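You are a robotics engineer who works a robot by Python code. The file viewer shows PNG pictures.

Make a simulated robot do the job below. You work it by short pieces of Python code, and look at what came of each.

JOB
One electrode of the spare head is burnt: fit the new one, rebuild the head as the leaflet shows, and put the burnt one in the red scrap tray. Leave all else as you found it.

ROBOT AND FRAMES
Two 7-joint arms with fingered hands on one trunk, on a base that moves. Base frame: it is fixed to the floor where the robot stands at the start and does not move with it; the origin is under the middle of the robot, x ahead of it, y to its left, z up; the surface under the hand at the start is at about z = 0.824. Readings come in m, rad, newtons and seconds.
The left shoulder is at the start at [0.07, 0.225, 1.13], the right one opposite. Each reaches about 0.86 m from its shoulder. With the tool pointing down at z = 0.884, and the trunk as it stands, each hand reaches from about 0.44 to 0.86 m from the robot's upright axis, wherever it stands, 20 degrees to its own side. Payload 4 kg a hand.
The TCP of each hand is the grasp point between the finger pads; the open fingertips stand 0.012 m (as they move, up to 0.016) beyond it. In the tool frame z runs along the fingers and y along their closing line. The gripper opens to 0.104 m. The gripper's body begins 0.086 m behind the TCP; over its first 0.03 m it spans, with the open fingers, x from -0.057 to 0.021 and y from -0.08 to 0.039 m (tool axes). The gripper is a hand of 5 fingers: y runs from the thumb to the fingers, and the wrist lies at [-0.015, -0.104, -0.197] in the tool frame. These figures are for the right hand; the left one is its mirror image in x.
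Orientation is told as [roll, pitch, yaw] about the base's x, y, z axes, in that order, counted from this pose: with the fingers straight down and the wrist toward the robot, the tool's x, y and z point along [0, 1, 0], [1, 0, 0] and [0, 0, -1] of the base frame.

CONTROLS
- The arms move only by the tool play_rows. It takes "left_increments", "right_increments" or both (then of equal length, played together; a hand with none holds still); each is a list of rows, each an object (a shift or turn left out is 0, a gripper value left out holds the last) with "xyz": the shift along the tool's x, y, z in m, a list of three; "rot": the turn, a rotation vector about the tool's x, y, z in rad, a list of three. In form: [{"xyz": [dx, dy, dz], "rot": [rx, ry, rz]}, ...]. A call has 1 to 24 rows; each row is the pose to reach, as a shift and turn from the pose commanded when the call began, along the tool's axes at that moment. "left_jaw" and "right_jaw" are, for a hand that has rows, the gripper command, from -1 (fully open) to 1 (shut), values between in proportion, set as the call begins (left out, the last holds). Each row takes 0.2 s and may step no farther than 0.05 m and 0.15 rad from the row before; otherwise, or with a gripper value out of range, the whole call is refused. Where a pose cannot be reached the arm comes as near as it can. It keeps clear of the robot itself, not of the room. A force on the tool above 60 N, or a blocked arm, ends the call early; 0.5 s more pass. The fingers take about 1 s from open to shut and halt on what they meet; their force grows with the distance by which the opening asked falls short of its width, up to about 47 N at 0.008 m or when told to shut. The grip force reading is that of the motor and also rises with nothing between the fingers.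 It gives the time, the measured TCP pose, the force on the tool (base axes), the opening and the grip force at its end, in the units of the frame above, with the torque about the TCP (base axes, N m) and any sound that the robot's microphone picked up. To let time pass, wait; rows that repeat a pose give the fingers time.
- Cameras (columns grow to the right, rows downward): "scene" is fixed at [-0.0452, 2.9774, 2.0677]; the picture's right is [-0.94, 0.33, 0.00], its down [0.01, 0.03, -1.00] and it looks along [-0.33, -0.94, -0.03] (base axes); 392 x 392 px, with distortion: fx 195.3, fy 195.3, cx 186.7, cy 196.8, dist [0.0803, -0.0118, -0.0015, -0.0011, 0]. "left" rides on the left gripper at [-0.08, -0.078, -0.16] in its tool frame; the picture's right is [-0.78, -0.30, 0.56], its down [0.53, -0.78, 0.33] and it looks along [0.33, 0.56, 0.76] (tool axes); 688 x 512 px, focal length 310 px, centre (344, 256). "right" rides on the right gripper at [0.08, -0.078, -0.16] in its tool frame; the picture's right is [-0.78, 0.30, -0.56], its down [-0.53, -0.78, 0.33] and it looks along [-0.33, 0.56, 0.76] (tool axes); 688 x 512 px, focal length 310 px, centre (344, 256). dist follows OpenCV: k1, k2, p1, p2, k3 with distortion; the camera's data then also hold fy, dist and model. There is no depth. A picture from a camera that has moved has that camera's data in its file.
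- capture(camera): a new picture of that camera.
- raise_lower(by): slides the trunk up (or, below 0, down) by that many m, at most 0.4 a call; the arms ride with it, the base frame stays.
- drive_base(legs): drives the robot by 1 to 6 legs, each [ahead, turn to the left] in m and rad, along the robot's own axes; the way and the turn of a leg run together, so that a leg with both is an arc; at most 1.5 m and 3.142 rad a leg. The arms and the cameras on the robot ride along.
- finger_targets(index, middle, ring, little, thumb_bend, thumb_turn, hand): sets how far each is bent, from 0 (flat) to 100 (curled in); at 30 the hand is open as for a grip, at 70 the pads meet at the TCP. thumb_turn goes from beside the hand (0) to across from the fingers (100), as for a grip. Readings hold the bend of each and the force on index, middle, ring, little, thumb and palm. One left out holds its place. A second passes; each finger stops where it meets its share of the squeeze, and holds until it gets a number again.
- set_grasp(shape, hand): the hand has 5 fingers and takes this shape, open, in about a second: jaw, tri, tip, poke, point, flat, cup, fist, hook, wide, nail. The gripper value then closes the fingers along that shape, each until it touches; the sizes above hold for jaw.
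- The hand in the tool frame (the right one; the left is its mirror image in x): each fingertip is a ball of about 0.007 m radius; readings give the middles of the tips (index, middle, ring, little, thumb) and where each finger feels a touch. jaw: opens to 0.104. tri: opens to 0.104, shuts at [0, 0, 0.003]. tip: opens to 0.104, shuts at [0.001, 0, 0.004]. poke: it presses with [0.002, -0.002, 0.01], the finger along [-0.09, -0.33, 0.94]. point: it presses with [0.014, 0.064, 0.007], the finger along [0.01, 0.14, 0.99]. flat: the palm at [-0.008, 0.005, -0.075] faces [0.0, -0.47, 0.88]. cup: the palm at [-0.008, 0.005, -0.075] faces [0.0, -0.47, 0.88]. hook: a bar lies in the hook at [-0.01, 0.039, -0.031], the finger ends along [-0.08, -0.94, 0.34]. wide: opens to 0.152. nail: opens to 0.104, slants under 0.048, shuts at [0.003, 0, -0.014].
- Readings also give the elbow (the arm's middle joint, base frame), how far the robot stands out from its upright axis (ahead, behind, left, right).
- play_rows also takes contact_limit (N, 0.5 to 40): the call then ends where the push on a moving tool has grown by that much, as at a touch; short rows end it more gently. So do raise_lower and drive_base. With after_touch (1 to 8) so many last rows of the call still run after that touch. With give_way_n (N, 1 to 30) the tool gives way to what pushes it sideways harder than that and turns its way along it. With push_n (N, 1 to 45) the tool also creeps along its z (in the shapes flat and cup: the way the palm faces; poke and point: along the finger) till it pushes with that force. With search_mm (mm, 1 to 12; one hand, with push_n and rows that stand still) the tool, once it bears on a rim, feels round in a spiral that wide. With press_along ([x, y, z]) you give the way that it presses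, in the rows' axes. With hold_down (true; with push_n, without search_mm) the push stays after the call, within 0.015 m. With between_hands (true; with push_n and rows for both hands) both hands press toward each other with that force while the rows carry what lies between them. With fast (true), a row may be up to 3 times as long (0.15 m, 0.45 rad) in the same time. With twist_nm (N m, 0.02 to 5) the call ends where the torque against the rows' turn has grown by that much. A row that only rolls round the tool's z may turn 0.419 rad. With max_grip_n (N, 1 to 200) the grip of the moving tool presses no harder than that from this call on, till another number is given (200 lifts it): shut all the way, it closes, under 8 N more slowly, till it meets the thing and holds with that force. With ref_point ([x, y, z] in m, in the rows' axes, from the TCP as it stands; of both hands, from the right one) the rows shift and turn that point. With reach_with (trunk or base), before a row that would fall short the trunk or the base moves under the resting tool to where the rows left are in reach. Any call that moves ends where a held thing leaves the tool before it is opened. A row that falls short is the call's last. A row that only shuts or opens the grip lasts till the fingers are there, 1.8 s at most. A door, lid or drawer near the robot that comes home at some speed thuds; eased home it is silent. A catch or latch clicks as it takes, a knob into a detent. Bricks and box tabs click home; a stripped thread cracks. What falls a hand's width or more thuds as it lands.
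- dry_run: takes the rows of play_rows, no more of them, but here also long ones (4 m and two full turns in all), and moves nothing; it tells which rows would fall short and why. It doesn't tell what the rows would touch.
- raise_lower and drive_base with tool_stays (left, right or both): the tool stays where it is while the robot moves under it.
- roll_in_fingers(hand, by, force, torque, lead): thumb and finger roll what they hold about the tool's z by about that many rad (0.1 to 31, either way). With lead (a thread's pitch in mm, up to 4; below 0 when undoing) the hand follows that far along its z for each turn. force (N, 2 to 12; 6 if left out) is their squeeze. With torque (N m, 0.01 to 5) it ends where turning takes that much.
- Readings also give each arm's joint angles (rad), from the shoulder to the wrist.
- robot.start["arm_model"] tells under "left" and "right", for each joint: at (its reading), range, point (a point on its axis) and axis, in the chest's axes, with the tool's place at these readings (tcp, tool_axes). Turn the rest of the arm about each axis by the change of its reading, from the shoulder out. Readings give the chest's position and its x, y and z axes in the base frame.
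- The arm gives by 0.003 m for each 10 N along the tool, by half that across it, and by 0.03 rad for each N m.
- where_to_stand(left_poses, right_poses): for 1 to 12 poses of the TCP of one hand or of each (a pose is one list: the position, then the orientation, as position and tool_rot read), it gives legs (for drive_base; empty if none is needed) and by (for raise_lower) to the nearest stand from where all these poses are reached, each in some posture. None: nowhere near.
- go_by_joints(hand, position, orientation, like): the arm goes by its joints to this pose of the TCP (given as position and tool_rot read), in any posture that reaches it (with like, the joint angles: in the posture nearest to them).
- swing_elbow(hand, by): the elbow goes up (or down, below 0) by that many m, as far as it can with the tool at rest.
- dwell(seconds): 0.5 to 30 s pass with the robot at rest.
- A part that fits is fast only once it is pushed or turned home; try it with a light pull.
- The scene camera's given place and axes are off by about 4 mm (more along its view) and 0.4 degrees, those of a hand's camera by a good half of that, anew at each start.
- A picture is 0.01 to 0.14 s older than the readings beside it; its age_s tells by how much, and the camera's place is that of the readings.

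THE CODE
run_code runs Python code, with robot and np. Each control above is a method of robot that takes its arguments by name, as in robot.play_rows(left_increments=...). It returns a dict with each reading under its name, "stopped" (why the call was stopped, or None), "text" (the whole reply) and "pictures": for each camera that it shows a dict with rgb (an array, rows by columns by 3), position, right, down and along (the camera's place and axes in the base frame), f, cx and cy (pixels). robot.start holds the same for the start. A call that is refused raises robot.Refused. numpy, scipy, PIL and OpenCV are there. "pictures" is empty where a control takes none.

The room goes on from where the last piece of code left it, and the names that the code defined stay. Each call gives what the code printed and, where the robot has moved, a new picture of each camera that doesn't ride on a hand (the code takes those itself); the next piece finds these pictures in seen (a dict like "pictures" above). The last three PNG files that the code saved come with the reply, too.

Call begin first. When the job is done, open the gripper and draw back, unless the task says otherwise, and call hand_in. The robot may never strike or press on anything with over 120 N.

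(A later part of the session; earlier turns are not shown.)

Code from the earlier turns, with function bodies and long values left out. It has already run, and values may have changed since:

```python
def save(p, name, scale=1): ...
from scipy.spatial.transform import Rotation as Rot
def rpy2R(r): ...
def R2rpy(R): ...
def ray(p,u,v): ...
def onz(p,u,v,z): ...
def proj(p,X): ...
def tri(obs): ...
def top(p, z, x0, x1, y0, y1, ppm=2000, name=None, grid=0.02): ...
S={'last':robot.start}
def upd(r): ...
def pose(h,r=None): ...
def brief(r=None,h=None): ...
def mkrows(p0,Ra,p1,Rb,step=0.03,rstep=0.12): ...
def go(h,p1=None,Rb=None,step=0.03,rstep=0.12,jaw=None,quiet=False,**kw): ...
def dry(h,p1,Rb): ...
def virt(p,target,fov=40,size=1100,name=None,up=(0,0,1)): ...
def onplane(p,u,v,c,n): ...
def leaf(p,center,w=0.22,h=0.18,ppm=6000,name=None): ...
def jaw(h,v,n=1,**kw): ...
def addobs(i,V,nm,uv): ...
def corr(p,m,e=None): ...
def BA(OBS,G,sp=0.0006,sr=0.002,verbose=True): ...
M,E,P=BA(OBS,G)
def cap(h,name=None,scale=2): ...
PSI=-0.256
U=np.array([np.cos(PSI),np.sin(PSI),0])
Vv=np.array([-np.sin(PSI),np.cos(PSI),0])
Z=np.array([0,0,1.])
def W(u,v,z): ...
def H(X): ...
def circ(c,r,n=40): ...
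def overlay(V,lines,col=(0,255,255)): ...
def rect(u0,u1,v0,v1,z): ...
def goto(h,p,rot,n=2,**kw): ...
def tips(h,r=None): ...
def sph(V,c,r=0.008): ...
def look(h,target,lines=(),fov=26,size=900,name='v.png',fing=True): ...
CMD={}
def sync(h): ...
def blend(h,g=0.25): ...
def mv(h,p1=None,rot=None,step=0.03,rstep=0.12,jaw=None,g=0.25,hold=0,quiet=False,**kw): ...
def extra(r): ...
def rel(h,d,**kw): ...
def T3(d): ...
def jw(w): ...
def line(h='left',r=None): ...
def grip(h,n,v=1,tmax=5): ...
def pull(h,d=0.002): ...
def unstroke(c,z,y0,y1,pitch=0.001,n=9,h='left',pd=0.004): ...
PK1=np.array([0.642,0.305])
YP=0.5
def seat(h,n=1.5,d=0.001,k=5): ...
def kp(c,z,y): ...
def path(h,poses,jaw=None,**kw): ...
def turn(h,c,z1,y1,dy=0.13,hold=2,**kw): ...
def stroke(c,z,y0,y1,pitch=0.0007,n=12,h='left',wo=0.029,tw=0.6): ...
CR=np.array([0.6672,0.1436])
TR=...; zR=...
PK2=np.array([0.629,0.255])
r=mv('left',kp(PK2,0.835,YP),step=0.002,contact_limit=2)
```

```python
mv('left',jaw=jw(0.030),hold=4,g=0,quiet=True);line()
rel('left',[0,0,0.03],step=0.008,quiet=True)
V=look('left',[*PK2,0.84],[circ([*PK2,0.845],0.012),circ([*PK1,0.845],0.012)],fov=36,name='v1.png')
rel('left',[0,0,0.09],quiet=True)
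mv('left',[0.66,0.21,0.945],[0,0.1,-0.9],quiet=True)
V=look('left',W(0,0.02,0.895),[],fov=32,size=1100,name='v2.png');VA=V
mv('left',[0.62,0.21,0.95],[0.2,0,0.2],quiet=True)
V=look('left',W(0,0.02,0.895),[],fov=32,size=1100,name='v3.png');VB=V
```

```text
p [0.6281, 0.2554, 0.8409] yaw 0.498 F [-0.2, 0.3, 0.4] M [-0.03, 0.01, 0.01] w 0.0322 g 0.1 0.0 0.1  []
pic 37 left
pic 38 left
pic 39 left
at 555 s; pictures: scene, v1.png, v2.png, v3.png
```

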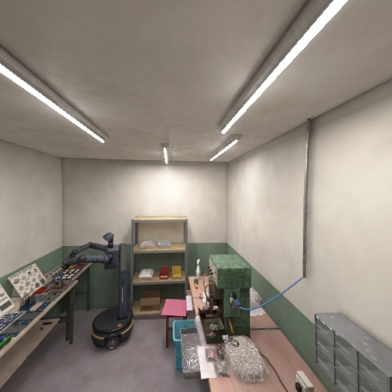

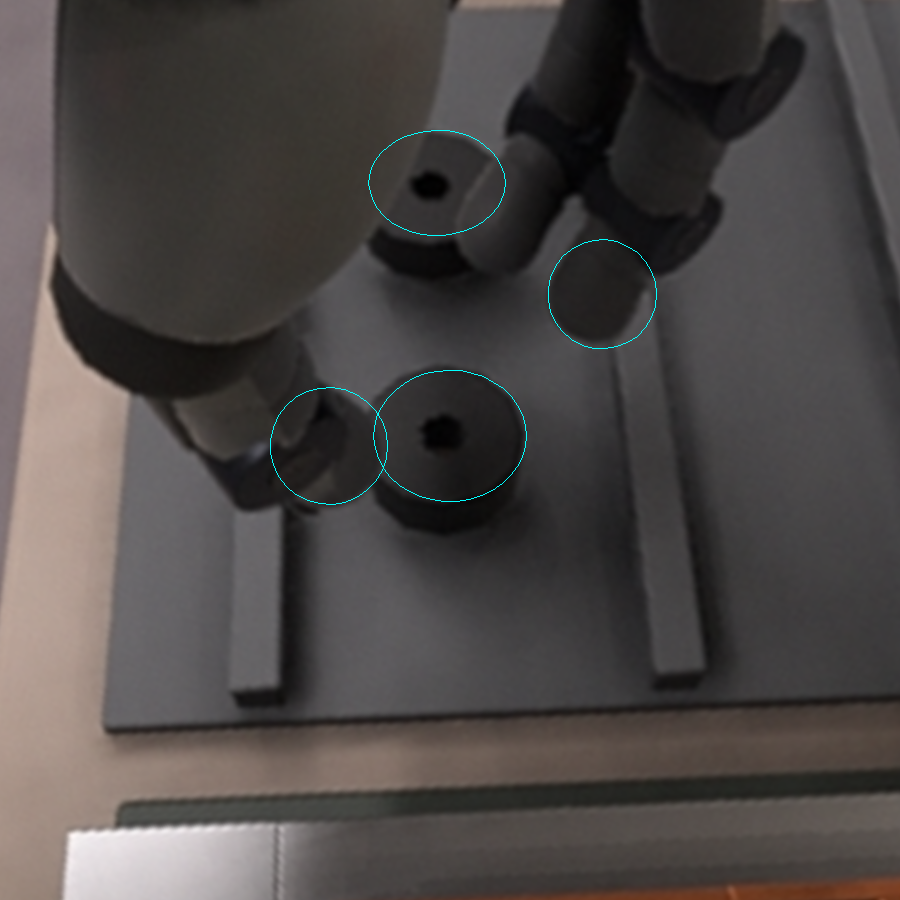

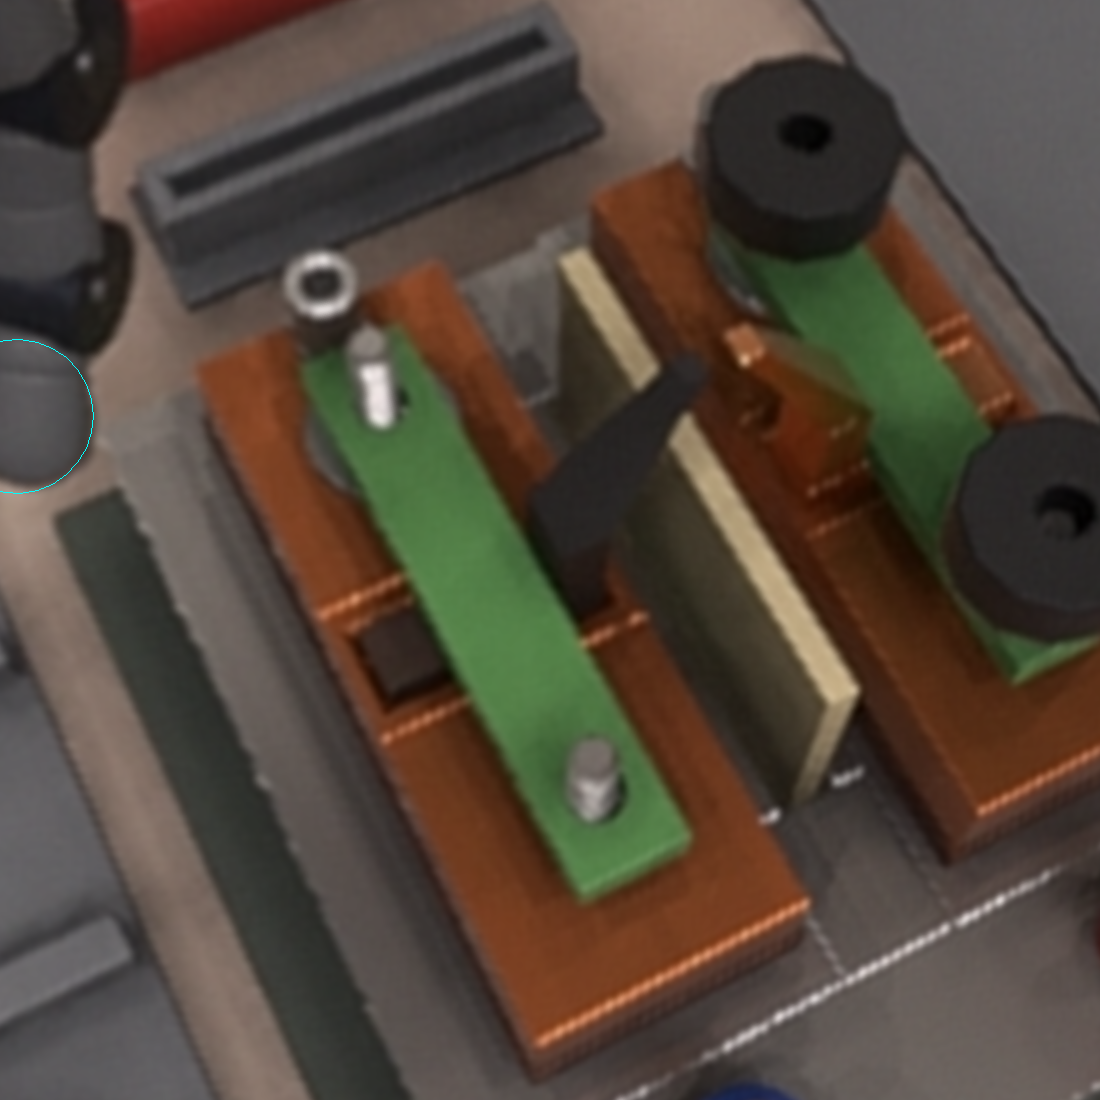

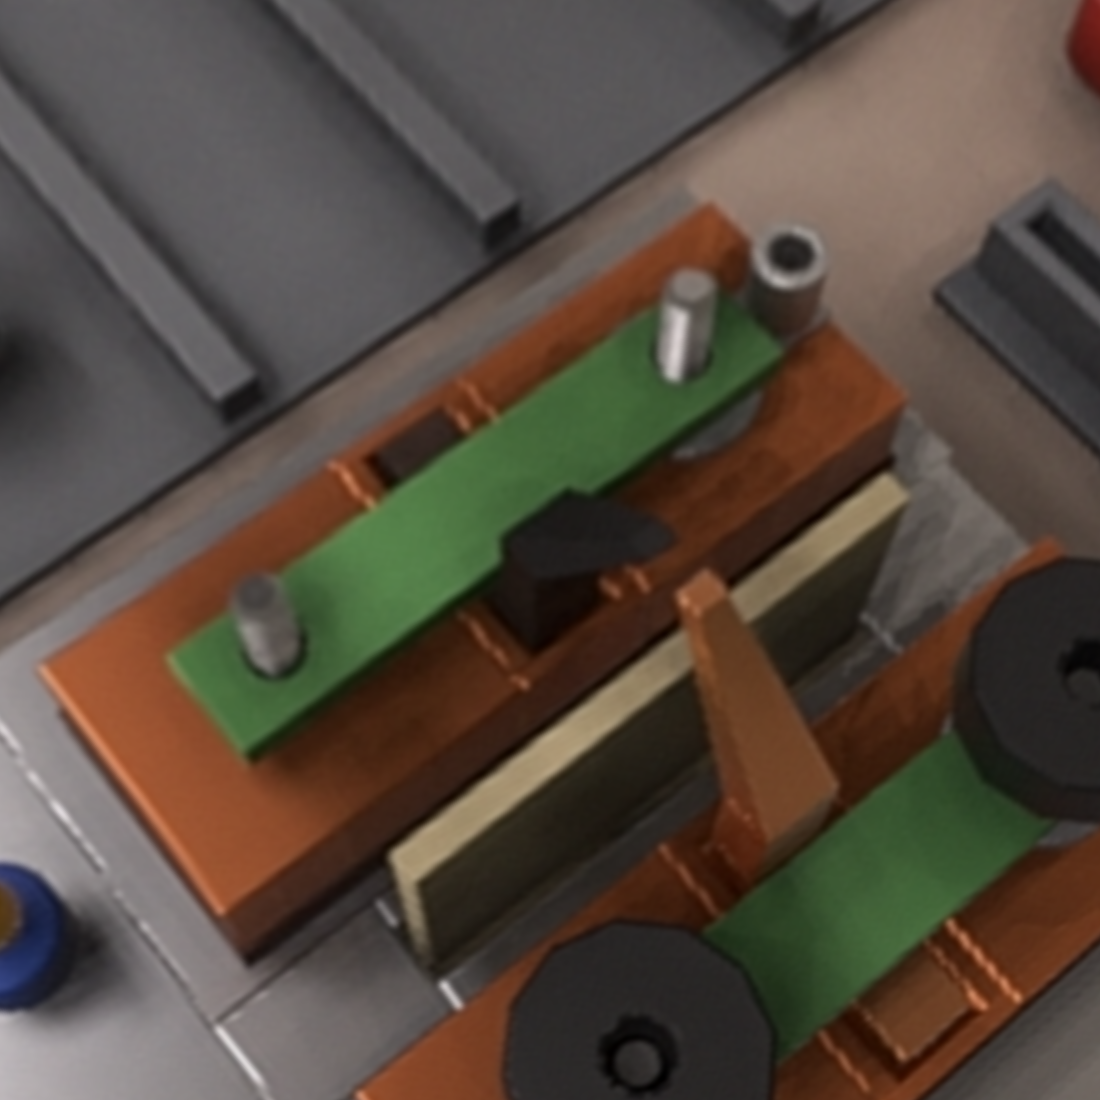

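```python
mv('left',[0.62,0.20,1.0],[0,0,-0.3],quiet=True)
upd(robot.set_grasp(shape='tip',hand='left'))
mv('left',[0.63,0.13,1.0],[0,0,-0.3],jaw=jw(0.016),hold=3)
sync('right')
Rr=rpy2R([0,-0.35,0.75])
pr=np.array([0.68,-0.08,0.95])
cpos=pr+Rr@np.array([0.08,-0.078,-0.16]);print(cpos)
fake=dict(position=cpos,right=Rr@[-0.78,0.30,-0.56],down=Rr@[-0.53,-0.78,0.33],along=Rr@[-0.33,0.56,0.76],f=310,cx=344,cy=256)
for rot,pr in [([0,-0.35,0.75],[0.68,-0.08,0.95]),([0.5,-0.3,0.9],[0.70,-0.02,0.95]),([0.4,-0.5,1.0],[0.68,0.0,0.96]),([0.2,-0.6,1.2],[0.66,0.02,0.96])]:
    Rr=rpy2R(rot);cpos=pr+Rr@np.array([0.08,-0.078,-0.16])
    fake=dict(position=cpos,right=Rr@[-0.78,0.30,-0.56],down=Rr@[-0.53,-0.78,0.33],along=Rr@[-0.33,0.56,0.76],f=310,cx=344,cy=256)
    print(rot,cpos.round(3),proj(fake,[0.63,0.13,1.01]).round(),(pr+Rr@[-0.015,-0.104,-0.197]).round(3))
    dry('right',pr,rot)
```

```text
left p [0.6319, 0.1307, 0.9996] rot [-0.004, -0.002, -0.296] F [-0.4, -0.3, 0.3] M [-0.01, -0.01, -0.02] w 0.017 g 0.1 ff [0.0, 0.1, 0.0, 0.0, 0.1, 0.1]
  > left joints allow a turn about the tool's z of: [1.92, -2.443]
[ 0.53171415 -0.10880648  1.07355361]
[0, -0.35, 0.75] [ 0.532 -0.109  1.074] [169. -26.] [ 0.569 -0.204  1.099]
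every row is in reach
right fingertips at the last pose, as now bent (base frame): [[0.683, -0.068, 0.95], [0.695, -0.08, 0.95], [0.705, -0.092, 0.953], [0.715, -0.105, 0.966], [0.673, -0.085, 0.944]]
[0.5, -0.3, 0.9] [ 0.626 -0.124  1.098] [185. 118.] [ 0.692 -0.203  1.078]
every row is in reach
right fingertips at the last pose, as now bent (base frame): [[0.699, -0.008, 0.953], [0.713, -0.014, 0.945], [0.726, -0.023, 0.94], [0.743, -0.034, 0.945], [0.692, -0.026, 0.945]]
[0.4, -0.5, 1.0] [ 0.587 -0.123  1.079] [242. 149.] [ 0.661 -0.197  1.064]
every row is in reach
right fingertips at the last pose, as now bent (base frame): [[0.678, 0.012, 0.964], [0.694, 0.007, 0.958], [0.708, 0.0, 0.955], [0.724, -0.011, 0.962], [0.674, -0.005, 0.953]]
[0.2, -0.6, 1.2] [ 0.558 -0.114  1.058] [299. 164.] [ 0.64  -0.18   1.058]
every row is in reach
right fingertips at the last pose, as now bent (base frame): [[0.656, 0.032, 0.963], [0.673, 0.028, 0.961], [0.688, 0.023, 0.961], [0.704, 0.013, 0.971], [0.656, 0.014, 0.952]]
at 560 s; pictures: scene
```

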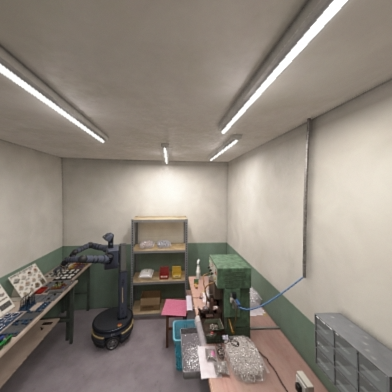

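```python
mv('right',[0.68,0.02,0.96],[0.4,-0.5,1.0],contact_limit=8)
q=cap('right','r.png')
pl,Rl=pose('left')
V=virt(q,pl+[0,0,0.02],fov=28,size=1100)
T=tips('left')
L=[sph(V,T[0],0.007),sph(V,T[4],0.007)]
for zz in np.arange(-0.04,0.015,0.01): L.append([pl+Rl@[0,-0.05,zz],pl+Rl@[0,0.05,zz]])
for yy in np.arange(-0.05,0.051,0.01): L.append([pl+Rl@[0,yy,-0.04],pl+Rl@[0,yy,0.01]])
V['rgb']=(255*(V['rgb']/255.)**0.7).astype(np.uint8)
overlay(V,L).save('v.png')
```

```text
right p [0.68, 0.0215, 0.9595] rot [0.398, -0.503, 1.004] F [0.4, 1.1, -0.5] M [-0.04, 0.03, -0.02] w 0.0043 g 0.1 ff [0.0, 0.0, 0.0, 0.0, 0.1, 0.0]
  > right joints allow a turn about the tool's z of: [2.443, -0.349]
pic 40 right
at 566 s; pictures: scene, r.png, v.png
```

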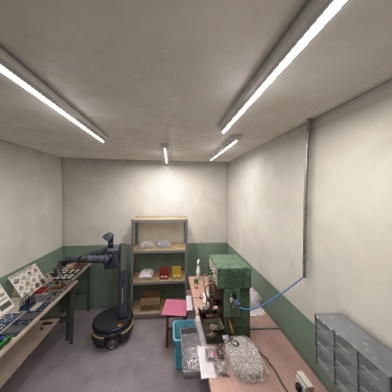

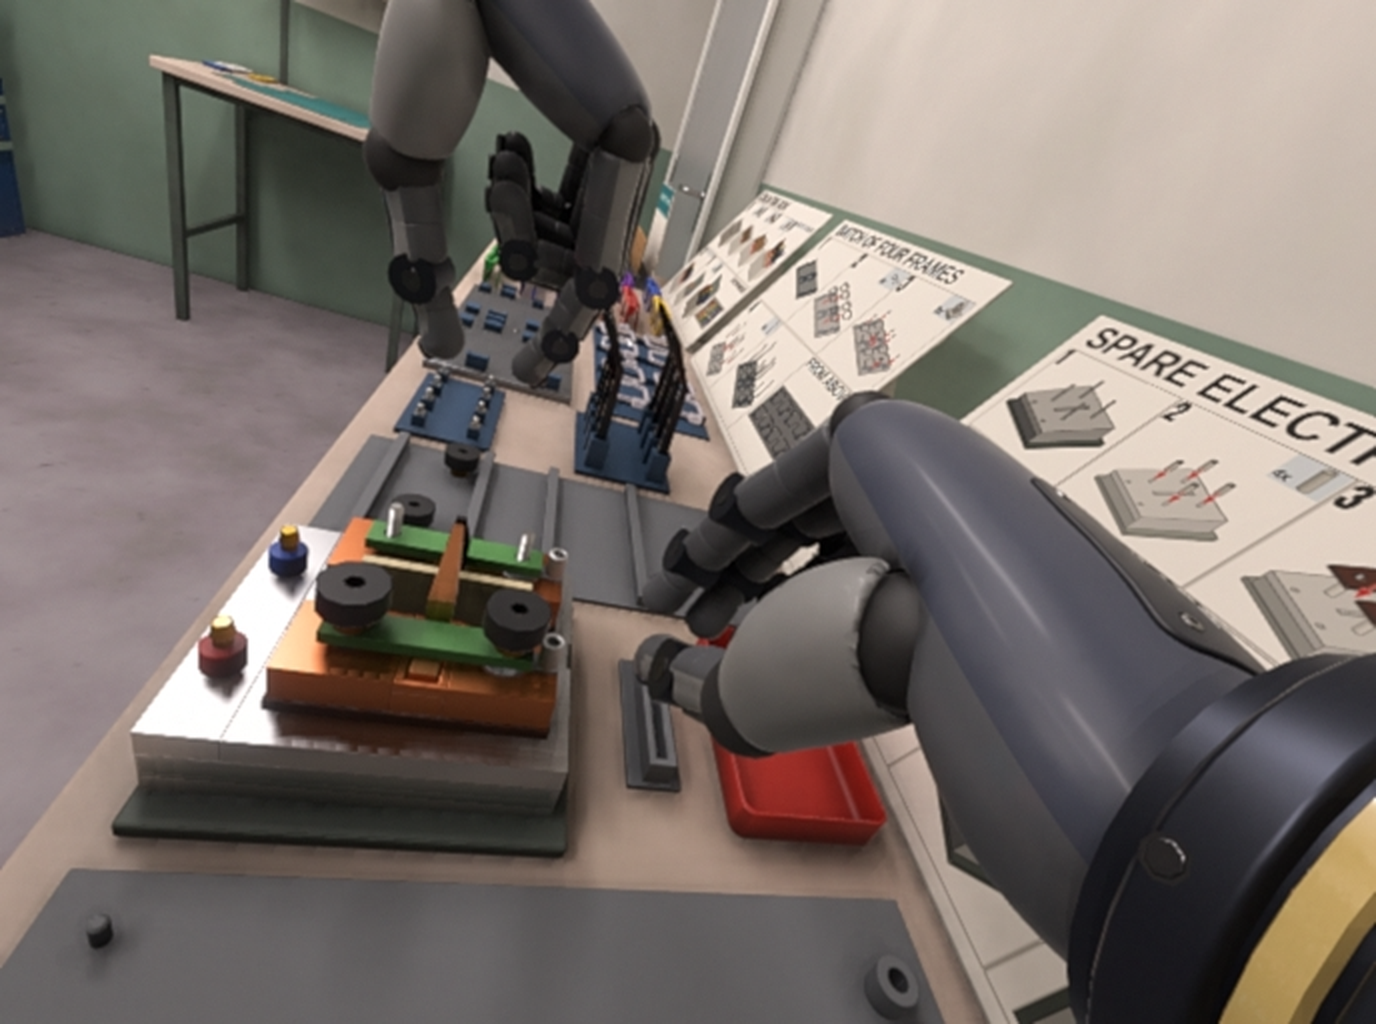

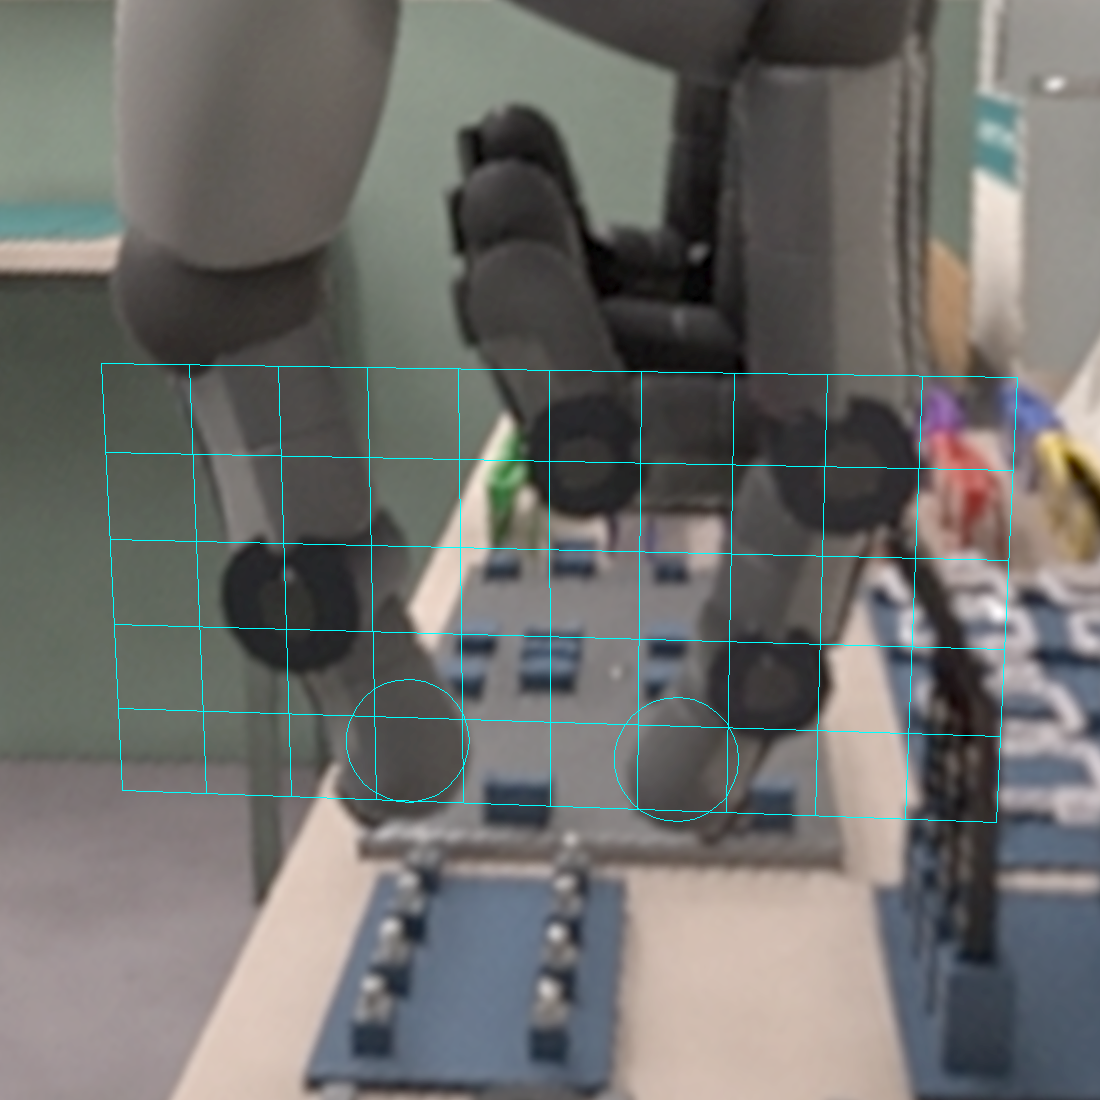

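```python
mv('right',[0.67,-0.01,0.955],quiet=True)
YS=PSI-np.pi/2
RS=Rot.from_rotvec(-0.04*U).as_matrix()@rpy2R([0,0,YS])   # top leans outward (+v)
print(RS[:,2]@Vv)
SP=W(-0.017,0.032,0.0)
dry('left',SP+0.95*Z,RS)
mv('left',SP+0.96*Z,RS,jaw=jw(0.017),rstep=0.1)
dry('left',SP+0.892*Z,RS)
mv('left',SP+0.915*Z,RS,step=0.01,contact_limit=3)
STR=[rect(-0.039,0.039,0.024,0.038,0.892),rect(-0.034,0.034,-0.002,0.002,0.8995)]
V=look('left',W(-0.017,0.025,0.895),STR,fov=26,size=1000)
print([H(t).round(4) for t in tips('left')[[0,4]]])
```

```text
-0.03998933418663417
every row is in reach
left fingertips at the last pose, as now bent (base frame): [[0.617, 0.142, 0.947], [0.631, 0.16, 0.997], [0.647, 0.159, 1.005], [0.658, 0.157, 1.012], [0.625, 0.172, 0.947]]
left p [0.6213, 0.1558, 0.9597] rot [0.0, -0.04, -1.828] F [0.0, 0.1, -0.2] M [-0.01, 0.03, -0.03] w 0.017 g 0.1 ff [0.0, 0.0, 0.1, 0.1, 0.0, 0.1]
  > left joints allow a turn about the tool's z of: [0.524, -4.189]
every row is in reach
left fingertips at the last pose, as now bent (base frame): [[0.619, 0.143, 0.889], [0.633, 0.161, 0.939], [0.649, 0.16, 0.947], [0.66, 0.159, 0.954], [0.627, 0.173, 0.889]]
left p [0.622, 0.158, 0.9154] rot [-0.002, -0.04, -1.826] F [-0.4, 0.0, 1.3] M [-0.02, 0.02, -0.02] w 0.017 g 0.0 ff [0.0, 0.0, 0.0, 0.1, 0.1, 0.0]
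  > left joints allow a turn about the tool's z of: [0.524, -4.189]
pic 41 left
[array([-0.0169,  0.0187,  0.9119]), array([-0.0173,  0.0493,  0.912 ])]
at 573 s; pictures: scene, v.png
```

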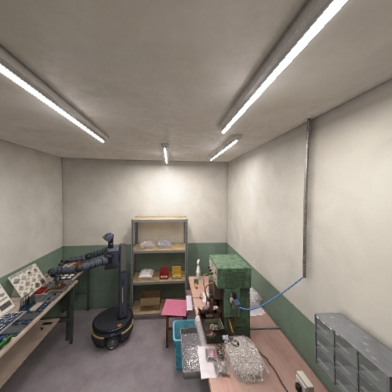

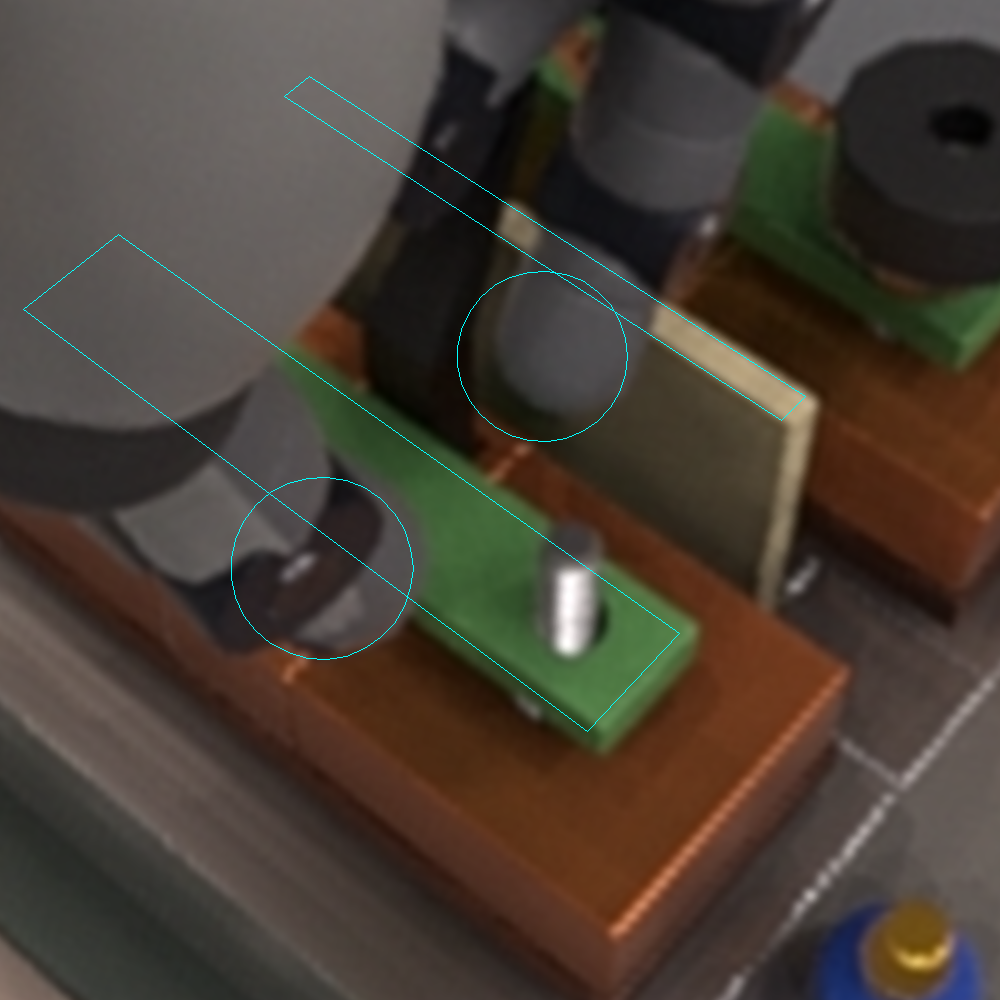

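```python
rel('left',-0.001*Vv,g=0,quiet=True)
c=CMD['left'][0].copy();print(H(c))
r=mv('left',[c[0],c[1],0.902],step=0.003,contact_limit=3,g=0)
V=look('left',W(-0.017,0.025,0.895),STR,fov=26,size=1000,name='v1.png')
if not r['stopped']:
    r=mv('left',[c[0],c[1],0.888],step=0.002,contact_limit=3,g=0)
print(r.get('left_touch'))
V=look('left',W(-0.017,0.025,0.895),STR,fov=26,size=1000)
print([H(t).round(4) for t in tips('left')[[0,4]]])
```

```text
[-0.01709066  0.03128983  0.9151    ]
left p [0.6219, 0.1551, 0.9018] rot [-0.002, -0.038, -1.826] F [-0.5, -0.5, -0.7] M [0.01, -0.02, -0.03] w 0.017 g 0.1 ff [0.0, 0.0, 0.1, 0.0, 0.1, 0.0]
  > left joints allow a turn about the tool's z of: [0.524, -4.189]
pic 42 left
left p [0.6215, 0.158, 0.8986] rot [0.0, -0.04, -1.828] F [-0.8, 0.7, 0.6] M [0.01, -0.01, -0.03] w 0.0171 g 0.1 ff [0.1, 0.2, 0.0, 0.0, 0.0, 0.1]
STOPPED: stopped in row 4 (left hand): the force on the tool changed by as much as was asked; the commanded pose now lies on the row's line, as far along as the tool got
  > left joints allow a turn about the tool's z of: [0.524, -1.222]
  > stopped in row 4 (left hand): the force on the tool changed by as much as was asked; the commanded pose now lies on the row's line, as far along as the tool got
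None
pic 43 left
[array([-0.0174,  0.0186,  0.8951]), array([-0.0177,  0.0492,  0.8952])]
at 576 s; pictures: scene, v1.png, v.png
```

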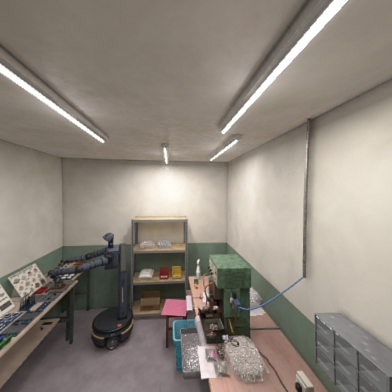

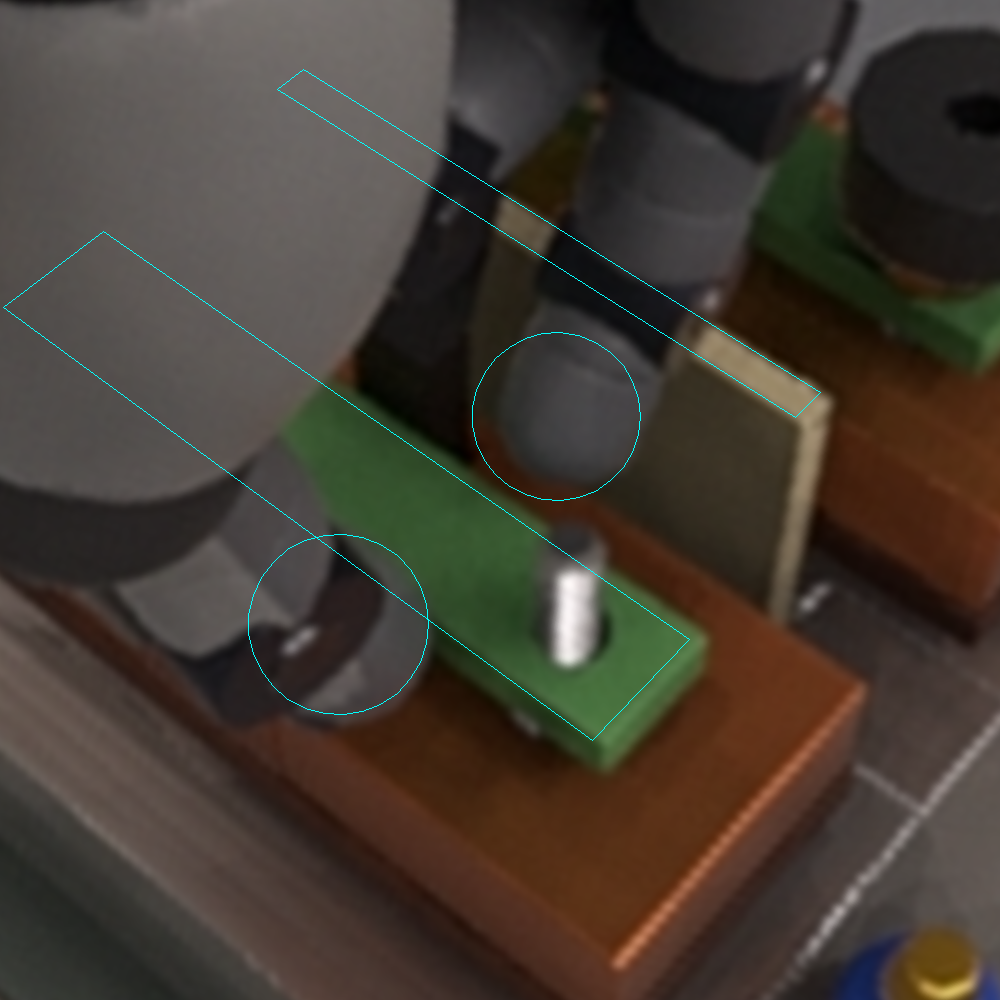

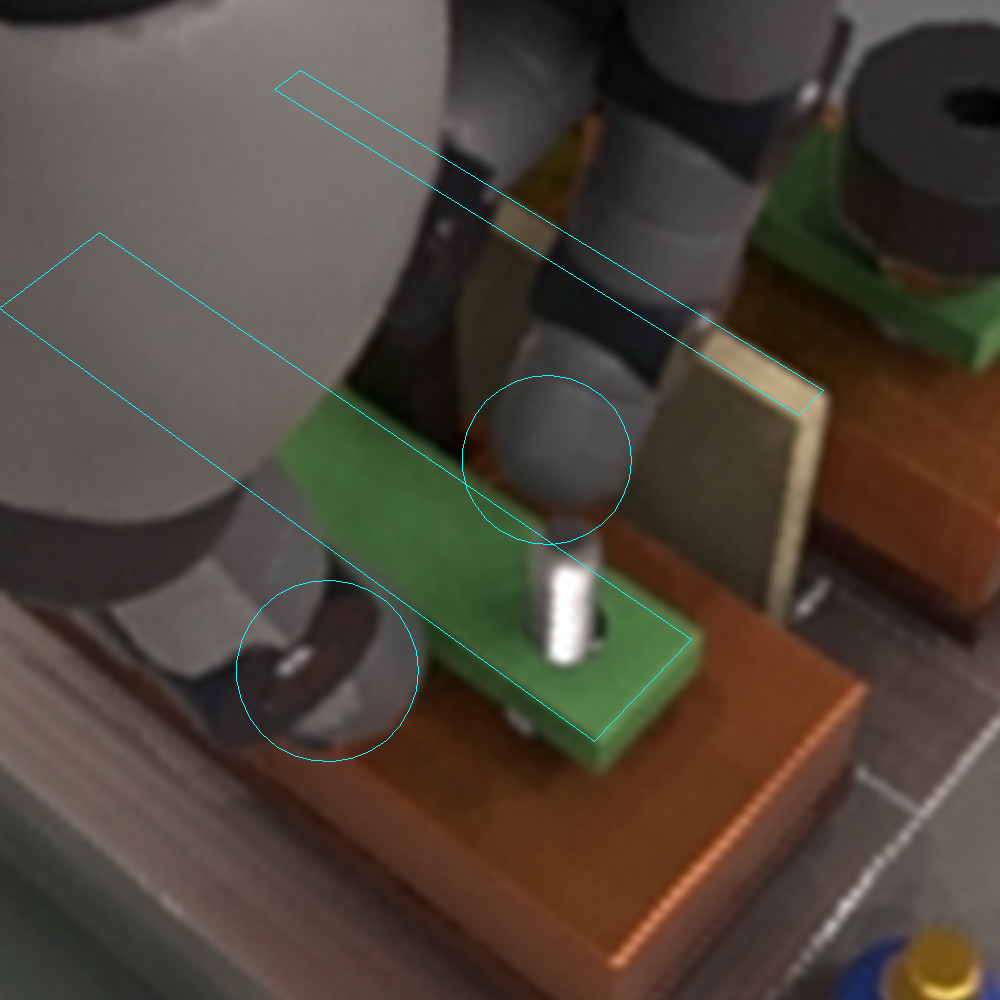

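```python
print(S['last']['left_bend'],S['last']['left_fingertips'])
q=cap('right')
V=virt(q,W(0,0.02,0.91),fov=26,size=1100);V['rgb']=(255*(V['rgb']/255.)**0.7).astype(np.uint8)
overlay(V,[]).save('v.png')
```

```text
[63.0, 93.0, 95.0, 96.0, 63.0, 100.0] [[0.0005, 0.0143, 0.0041], [0.0098, -0.0031, -0.0474], [0.0253, -0.0073, -0.0547], [0.0355, -0.0083, -0.062], [0.0001, -0.0163, 0.0028]]
pic 44 right
at 576 s; pictures: v.png
```

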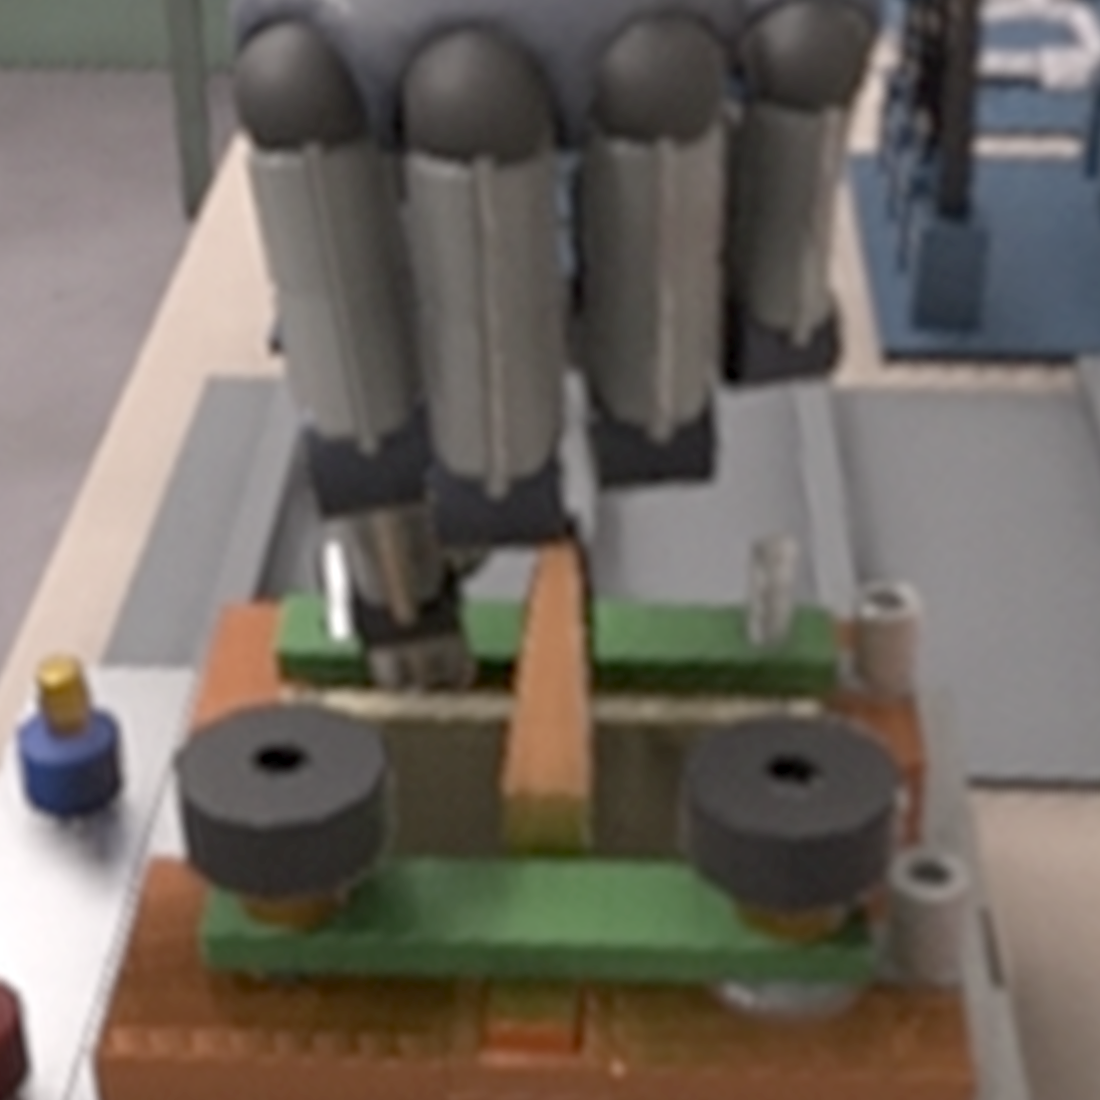

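```python
rel('left',[0,0,0.06],step=0.008,quiet=True)
mv('right',[0.62,-0.04,0.98],quiet=True)
mv('left',[0.60,0.17,0.98],quiet=True)
r=upd(robot.drive_base(legs=[[0.06,0.0]]));print(r['robot x, y, heading'],r['stopped'],r['stands out']);brief()
sync('left');sync('right')
mv('left',[0.65,0.19,0.96],[0,0.1,-0.9],quiet=True)
L=[circ(P[k],0.012) for k in ('RF','RR')]+[rect(-0.051,0.0525,0.012,0.0495,0.882),rect(-0.051,0.0525,-0.012,-0.0495,0.882),rect(-0.034,0.034,-0.002,0.002,0.8995)]
HEAD=L
V=look('left',W(0,0.01,0.9),L,fov=36,size=1100)
```

```text
[0.0604, 0.0002, 0.001] None [0.7, 0.27, 0.456, 0.471]
left p [0.6634, 0.168, 0.9785] rot [-0.007, -0.042, -1.827] F [0.1, -0.7, -0.6] M [-0.01, 0.02, -0.02] w 0.0171 g 0.0 ff [0.1, 0.0, 0.0, 0.0, 0.1, 0.0]
right p [0.6834, -0.0389, 0.9793] rot [0.403, -0.499, 1.004] F [-0.4, 0.1, -0.3] M [0.02, 0.02, 0.0] w 0.0043 g 0.0 ff [0.1, 0.0, 0.1, 0.0, 0.0, 0.0]
pic 45 left
at 583 s; pictures: scene, v.png
```

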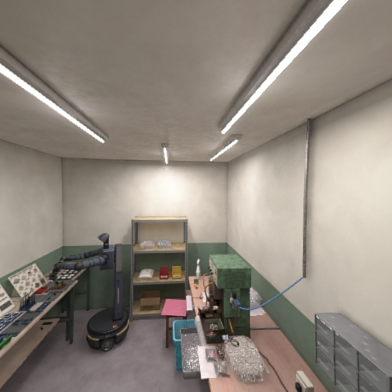

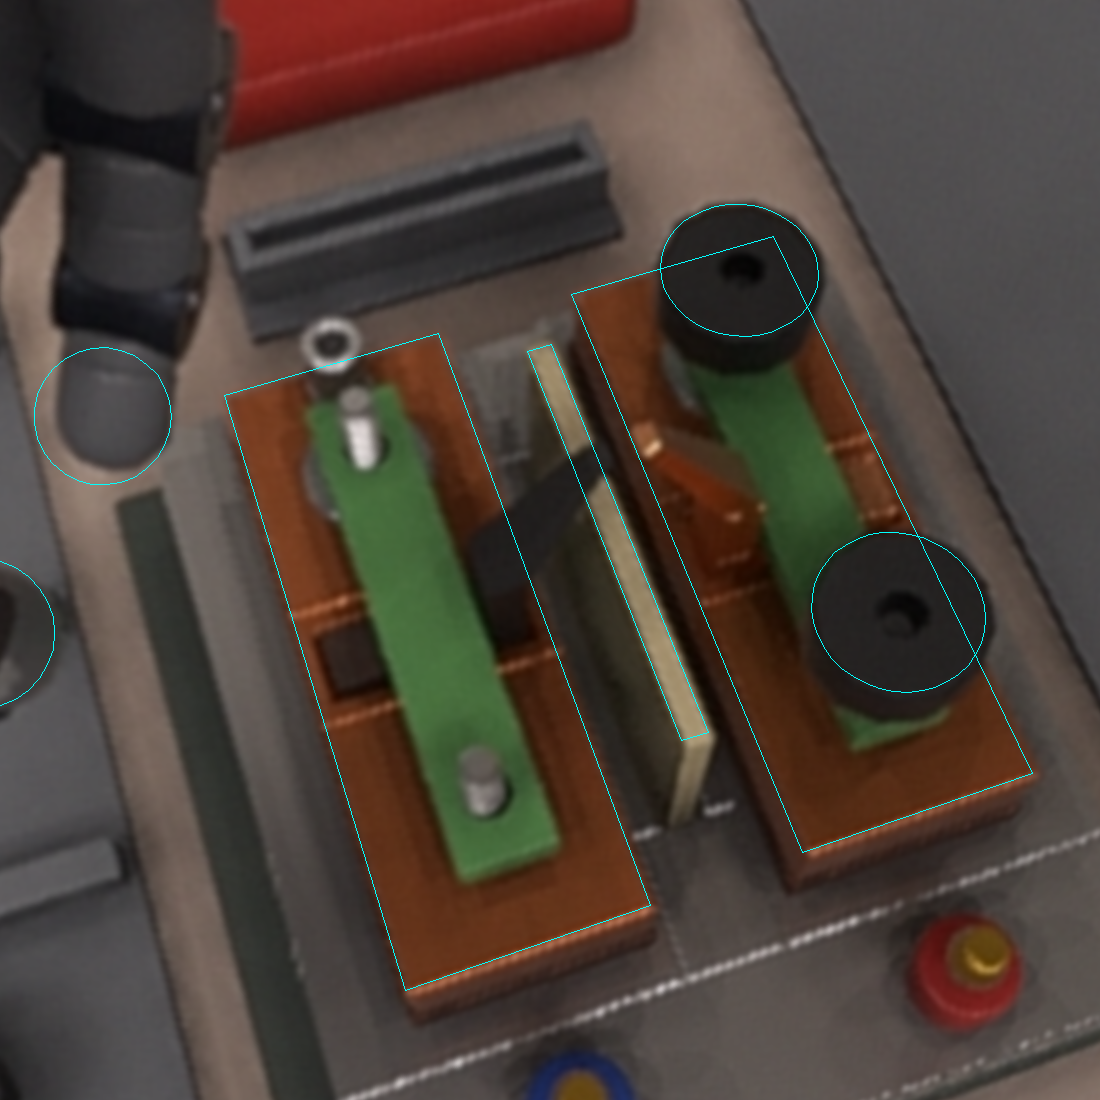

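```python
SP=W(0.019,0.031,0.0)
mv('left',SP+0.96*Z,RS,rstep=0.1,quiet=True)
mv('left',SP+0.935*Z,RS,quiet=True)
mv('left',SP+0.915*Z,RS,step=0.008,contact_limit=3)
r=mv('left',SP+0.904*Z,RS,step=0.003,contact_limit=3)
V=look('left',W(0.019,0.025,0.895),STR,fov=26,size=1000,name='v1.png')
if not r['stopped']:
    c=CMD['left'][0].copy()
    r=mv('left',[c[0],c[1],0.888],step=0.002,contact_limit=3,g=0)
V=look('left',W(0.019,0.025,0.895),STR,fov=26,size=1000)
print([H(t).round(4) for t in tips('left')[[0,4]]])
def side(target,fov=26,name='s.png',lines=(),h='right',size=1100):
    q=cap(h);V=virt(q,target,fov=fov,size=size);V['rgb']=(255*(V['rgb']/255.)**0.75).astype(np.uint8)
    overlay(V,list(lines)).save(name);return V
side(W(0,0.02,0.91));
```

```text
left p [0.6555, 0.1472, 0.9148] rot [0.003, -0.039, -1.828] F [0.0, 0.3, -0.4] M [0.01, -0.03, 0.01] w 0.0171 g 0.1 ff [0.0, 0.0, 0.0, 0.1, 0.0, 0.0]
  > left joints allow a turn about the tool's z of: [1.047, -4.189]
left p [0.6548, 0.1473, 0.9051] rot [0.001, -0.039, -1.828] F [-0.1, 0.0, -0.3] M [-0.01, 0.04, 0.01] w 0.0171 g 0.0 ff [0.0, 0.0, 0.0, 0.0, 0.0, 0.1]
  > left joints allow a turn about the tool's z of: [1.047, -4.189]
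pic 46 left
left p [0.6553, 0.146, 0.8941] rot [0.003, -0.039, -1.828] F [-0.2, 0.2, 2.3] M [0.04, 0.01, -0.01] w 0.0148 g 0.1 ff [0.0, 0.0, 0.0, 0.0, 2.0, 0.1]
STOPPED: stopped in row 8 (left hand): the force on the tool changed by as much as was asked; the commanded pose now lies on the row's line, as far along as the tool got
  > left joints allow a turn about the tool's z of: [1.047, -4.189]
  > stopped in row 8 (left hand): the force on the tool changed by as much as was asked; the commanded pose now lies on the row's line, as far along as the tool got
pic 47 left
[array([0.0184, 0.0155, 0.8906]), array([0.0178, 0.0469, 0.8904])]
pic 48 right
at 591 s; pictures: scene, v1.png, v.png, s.png
```

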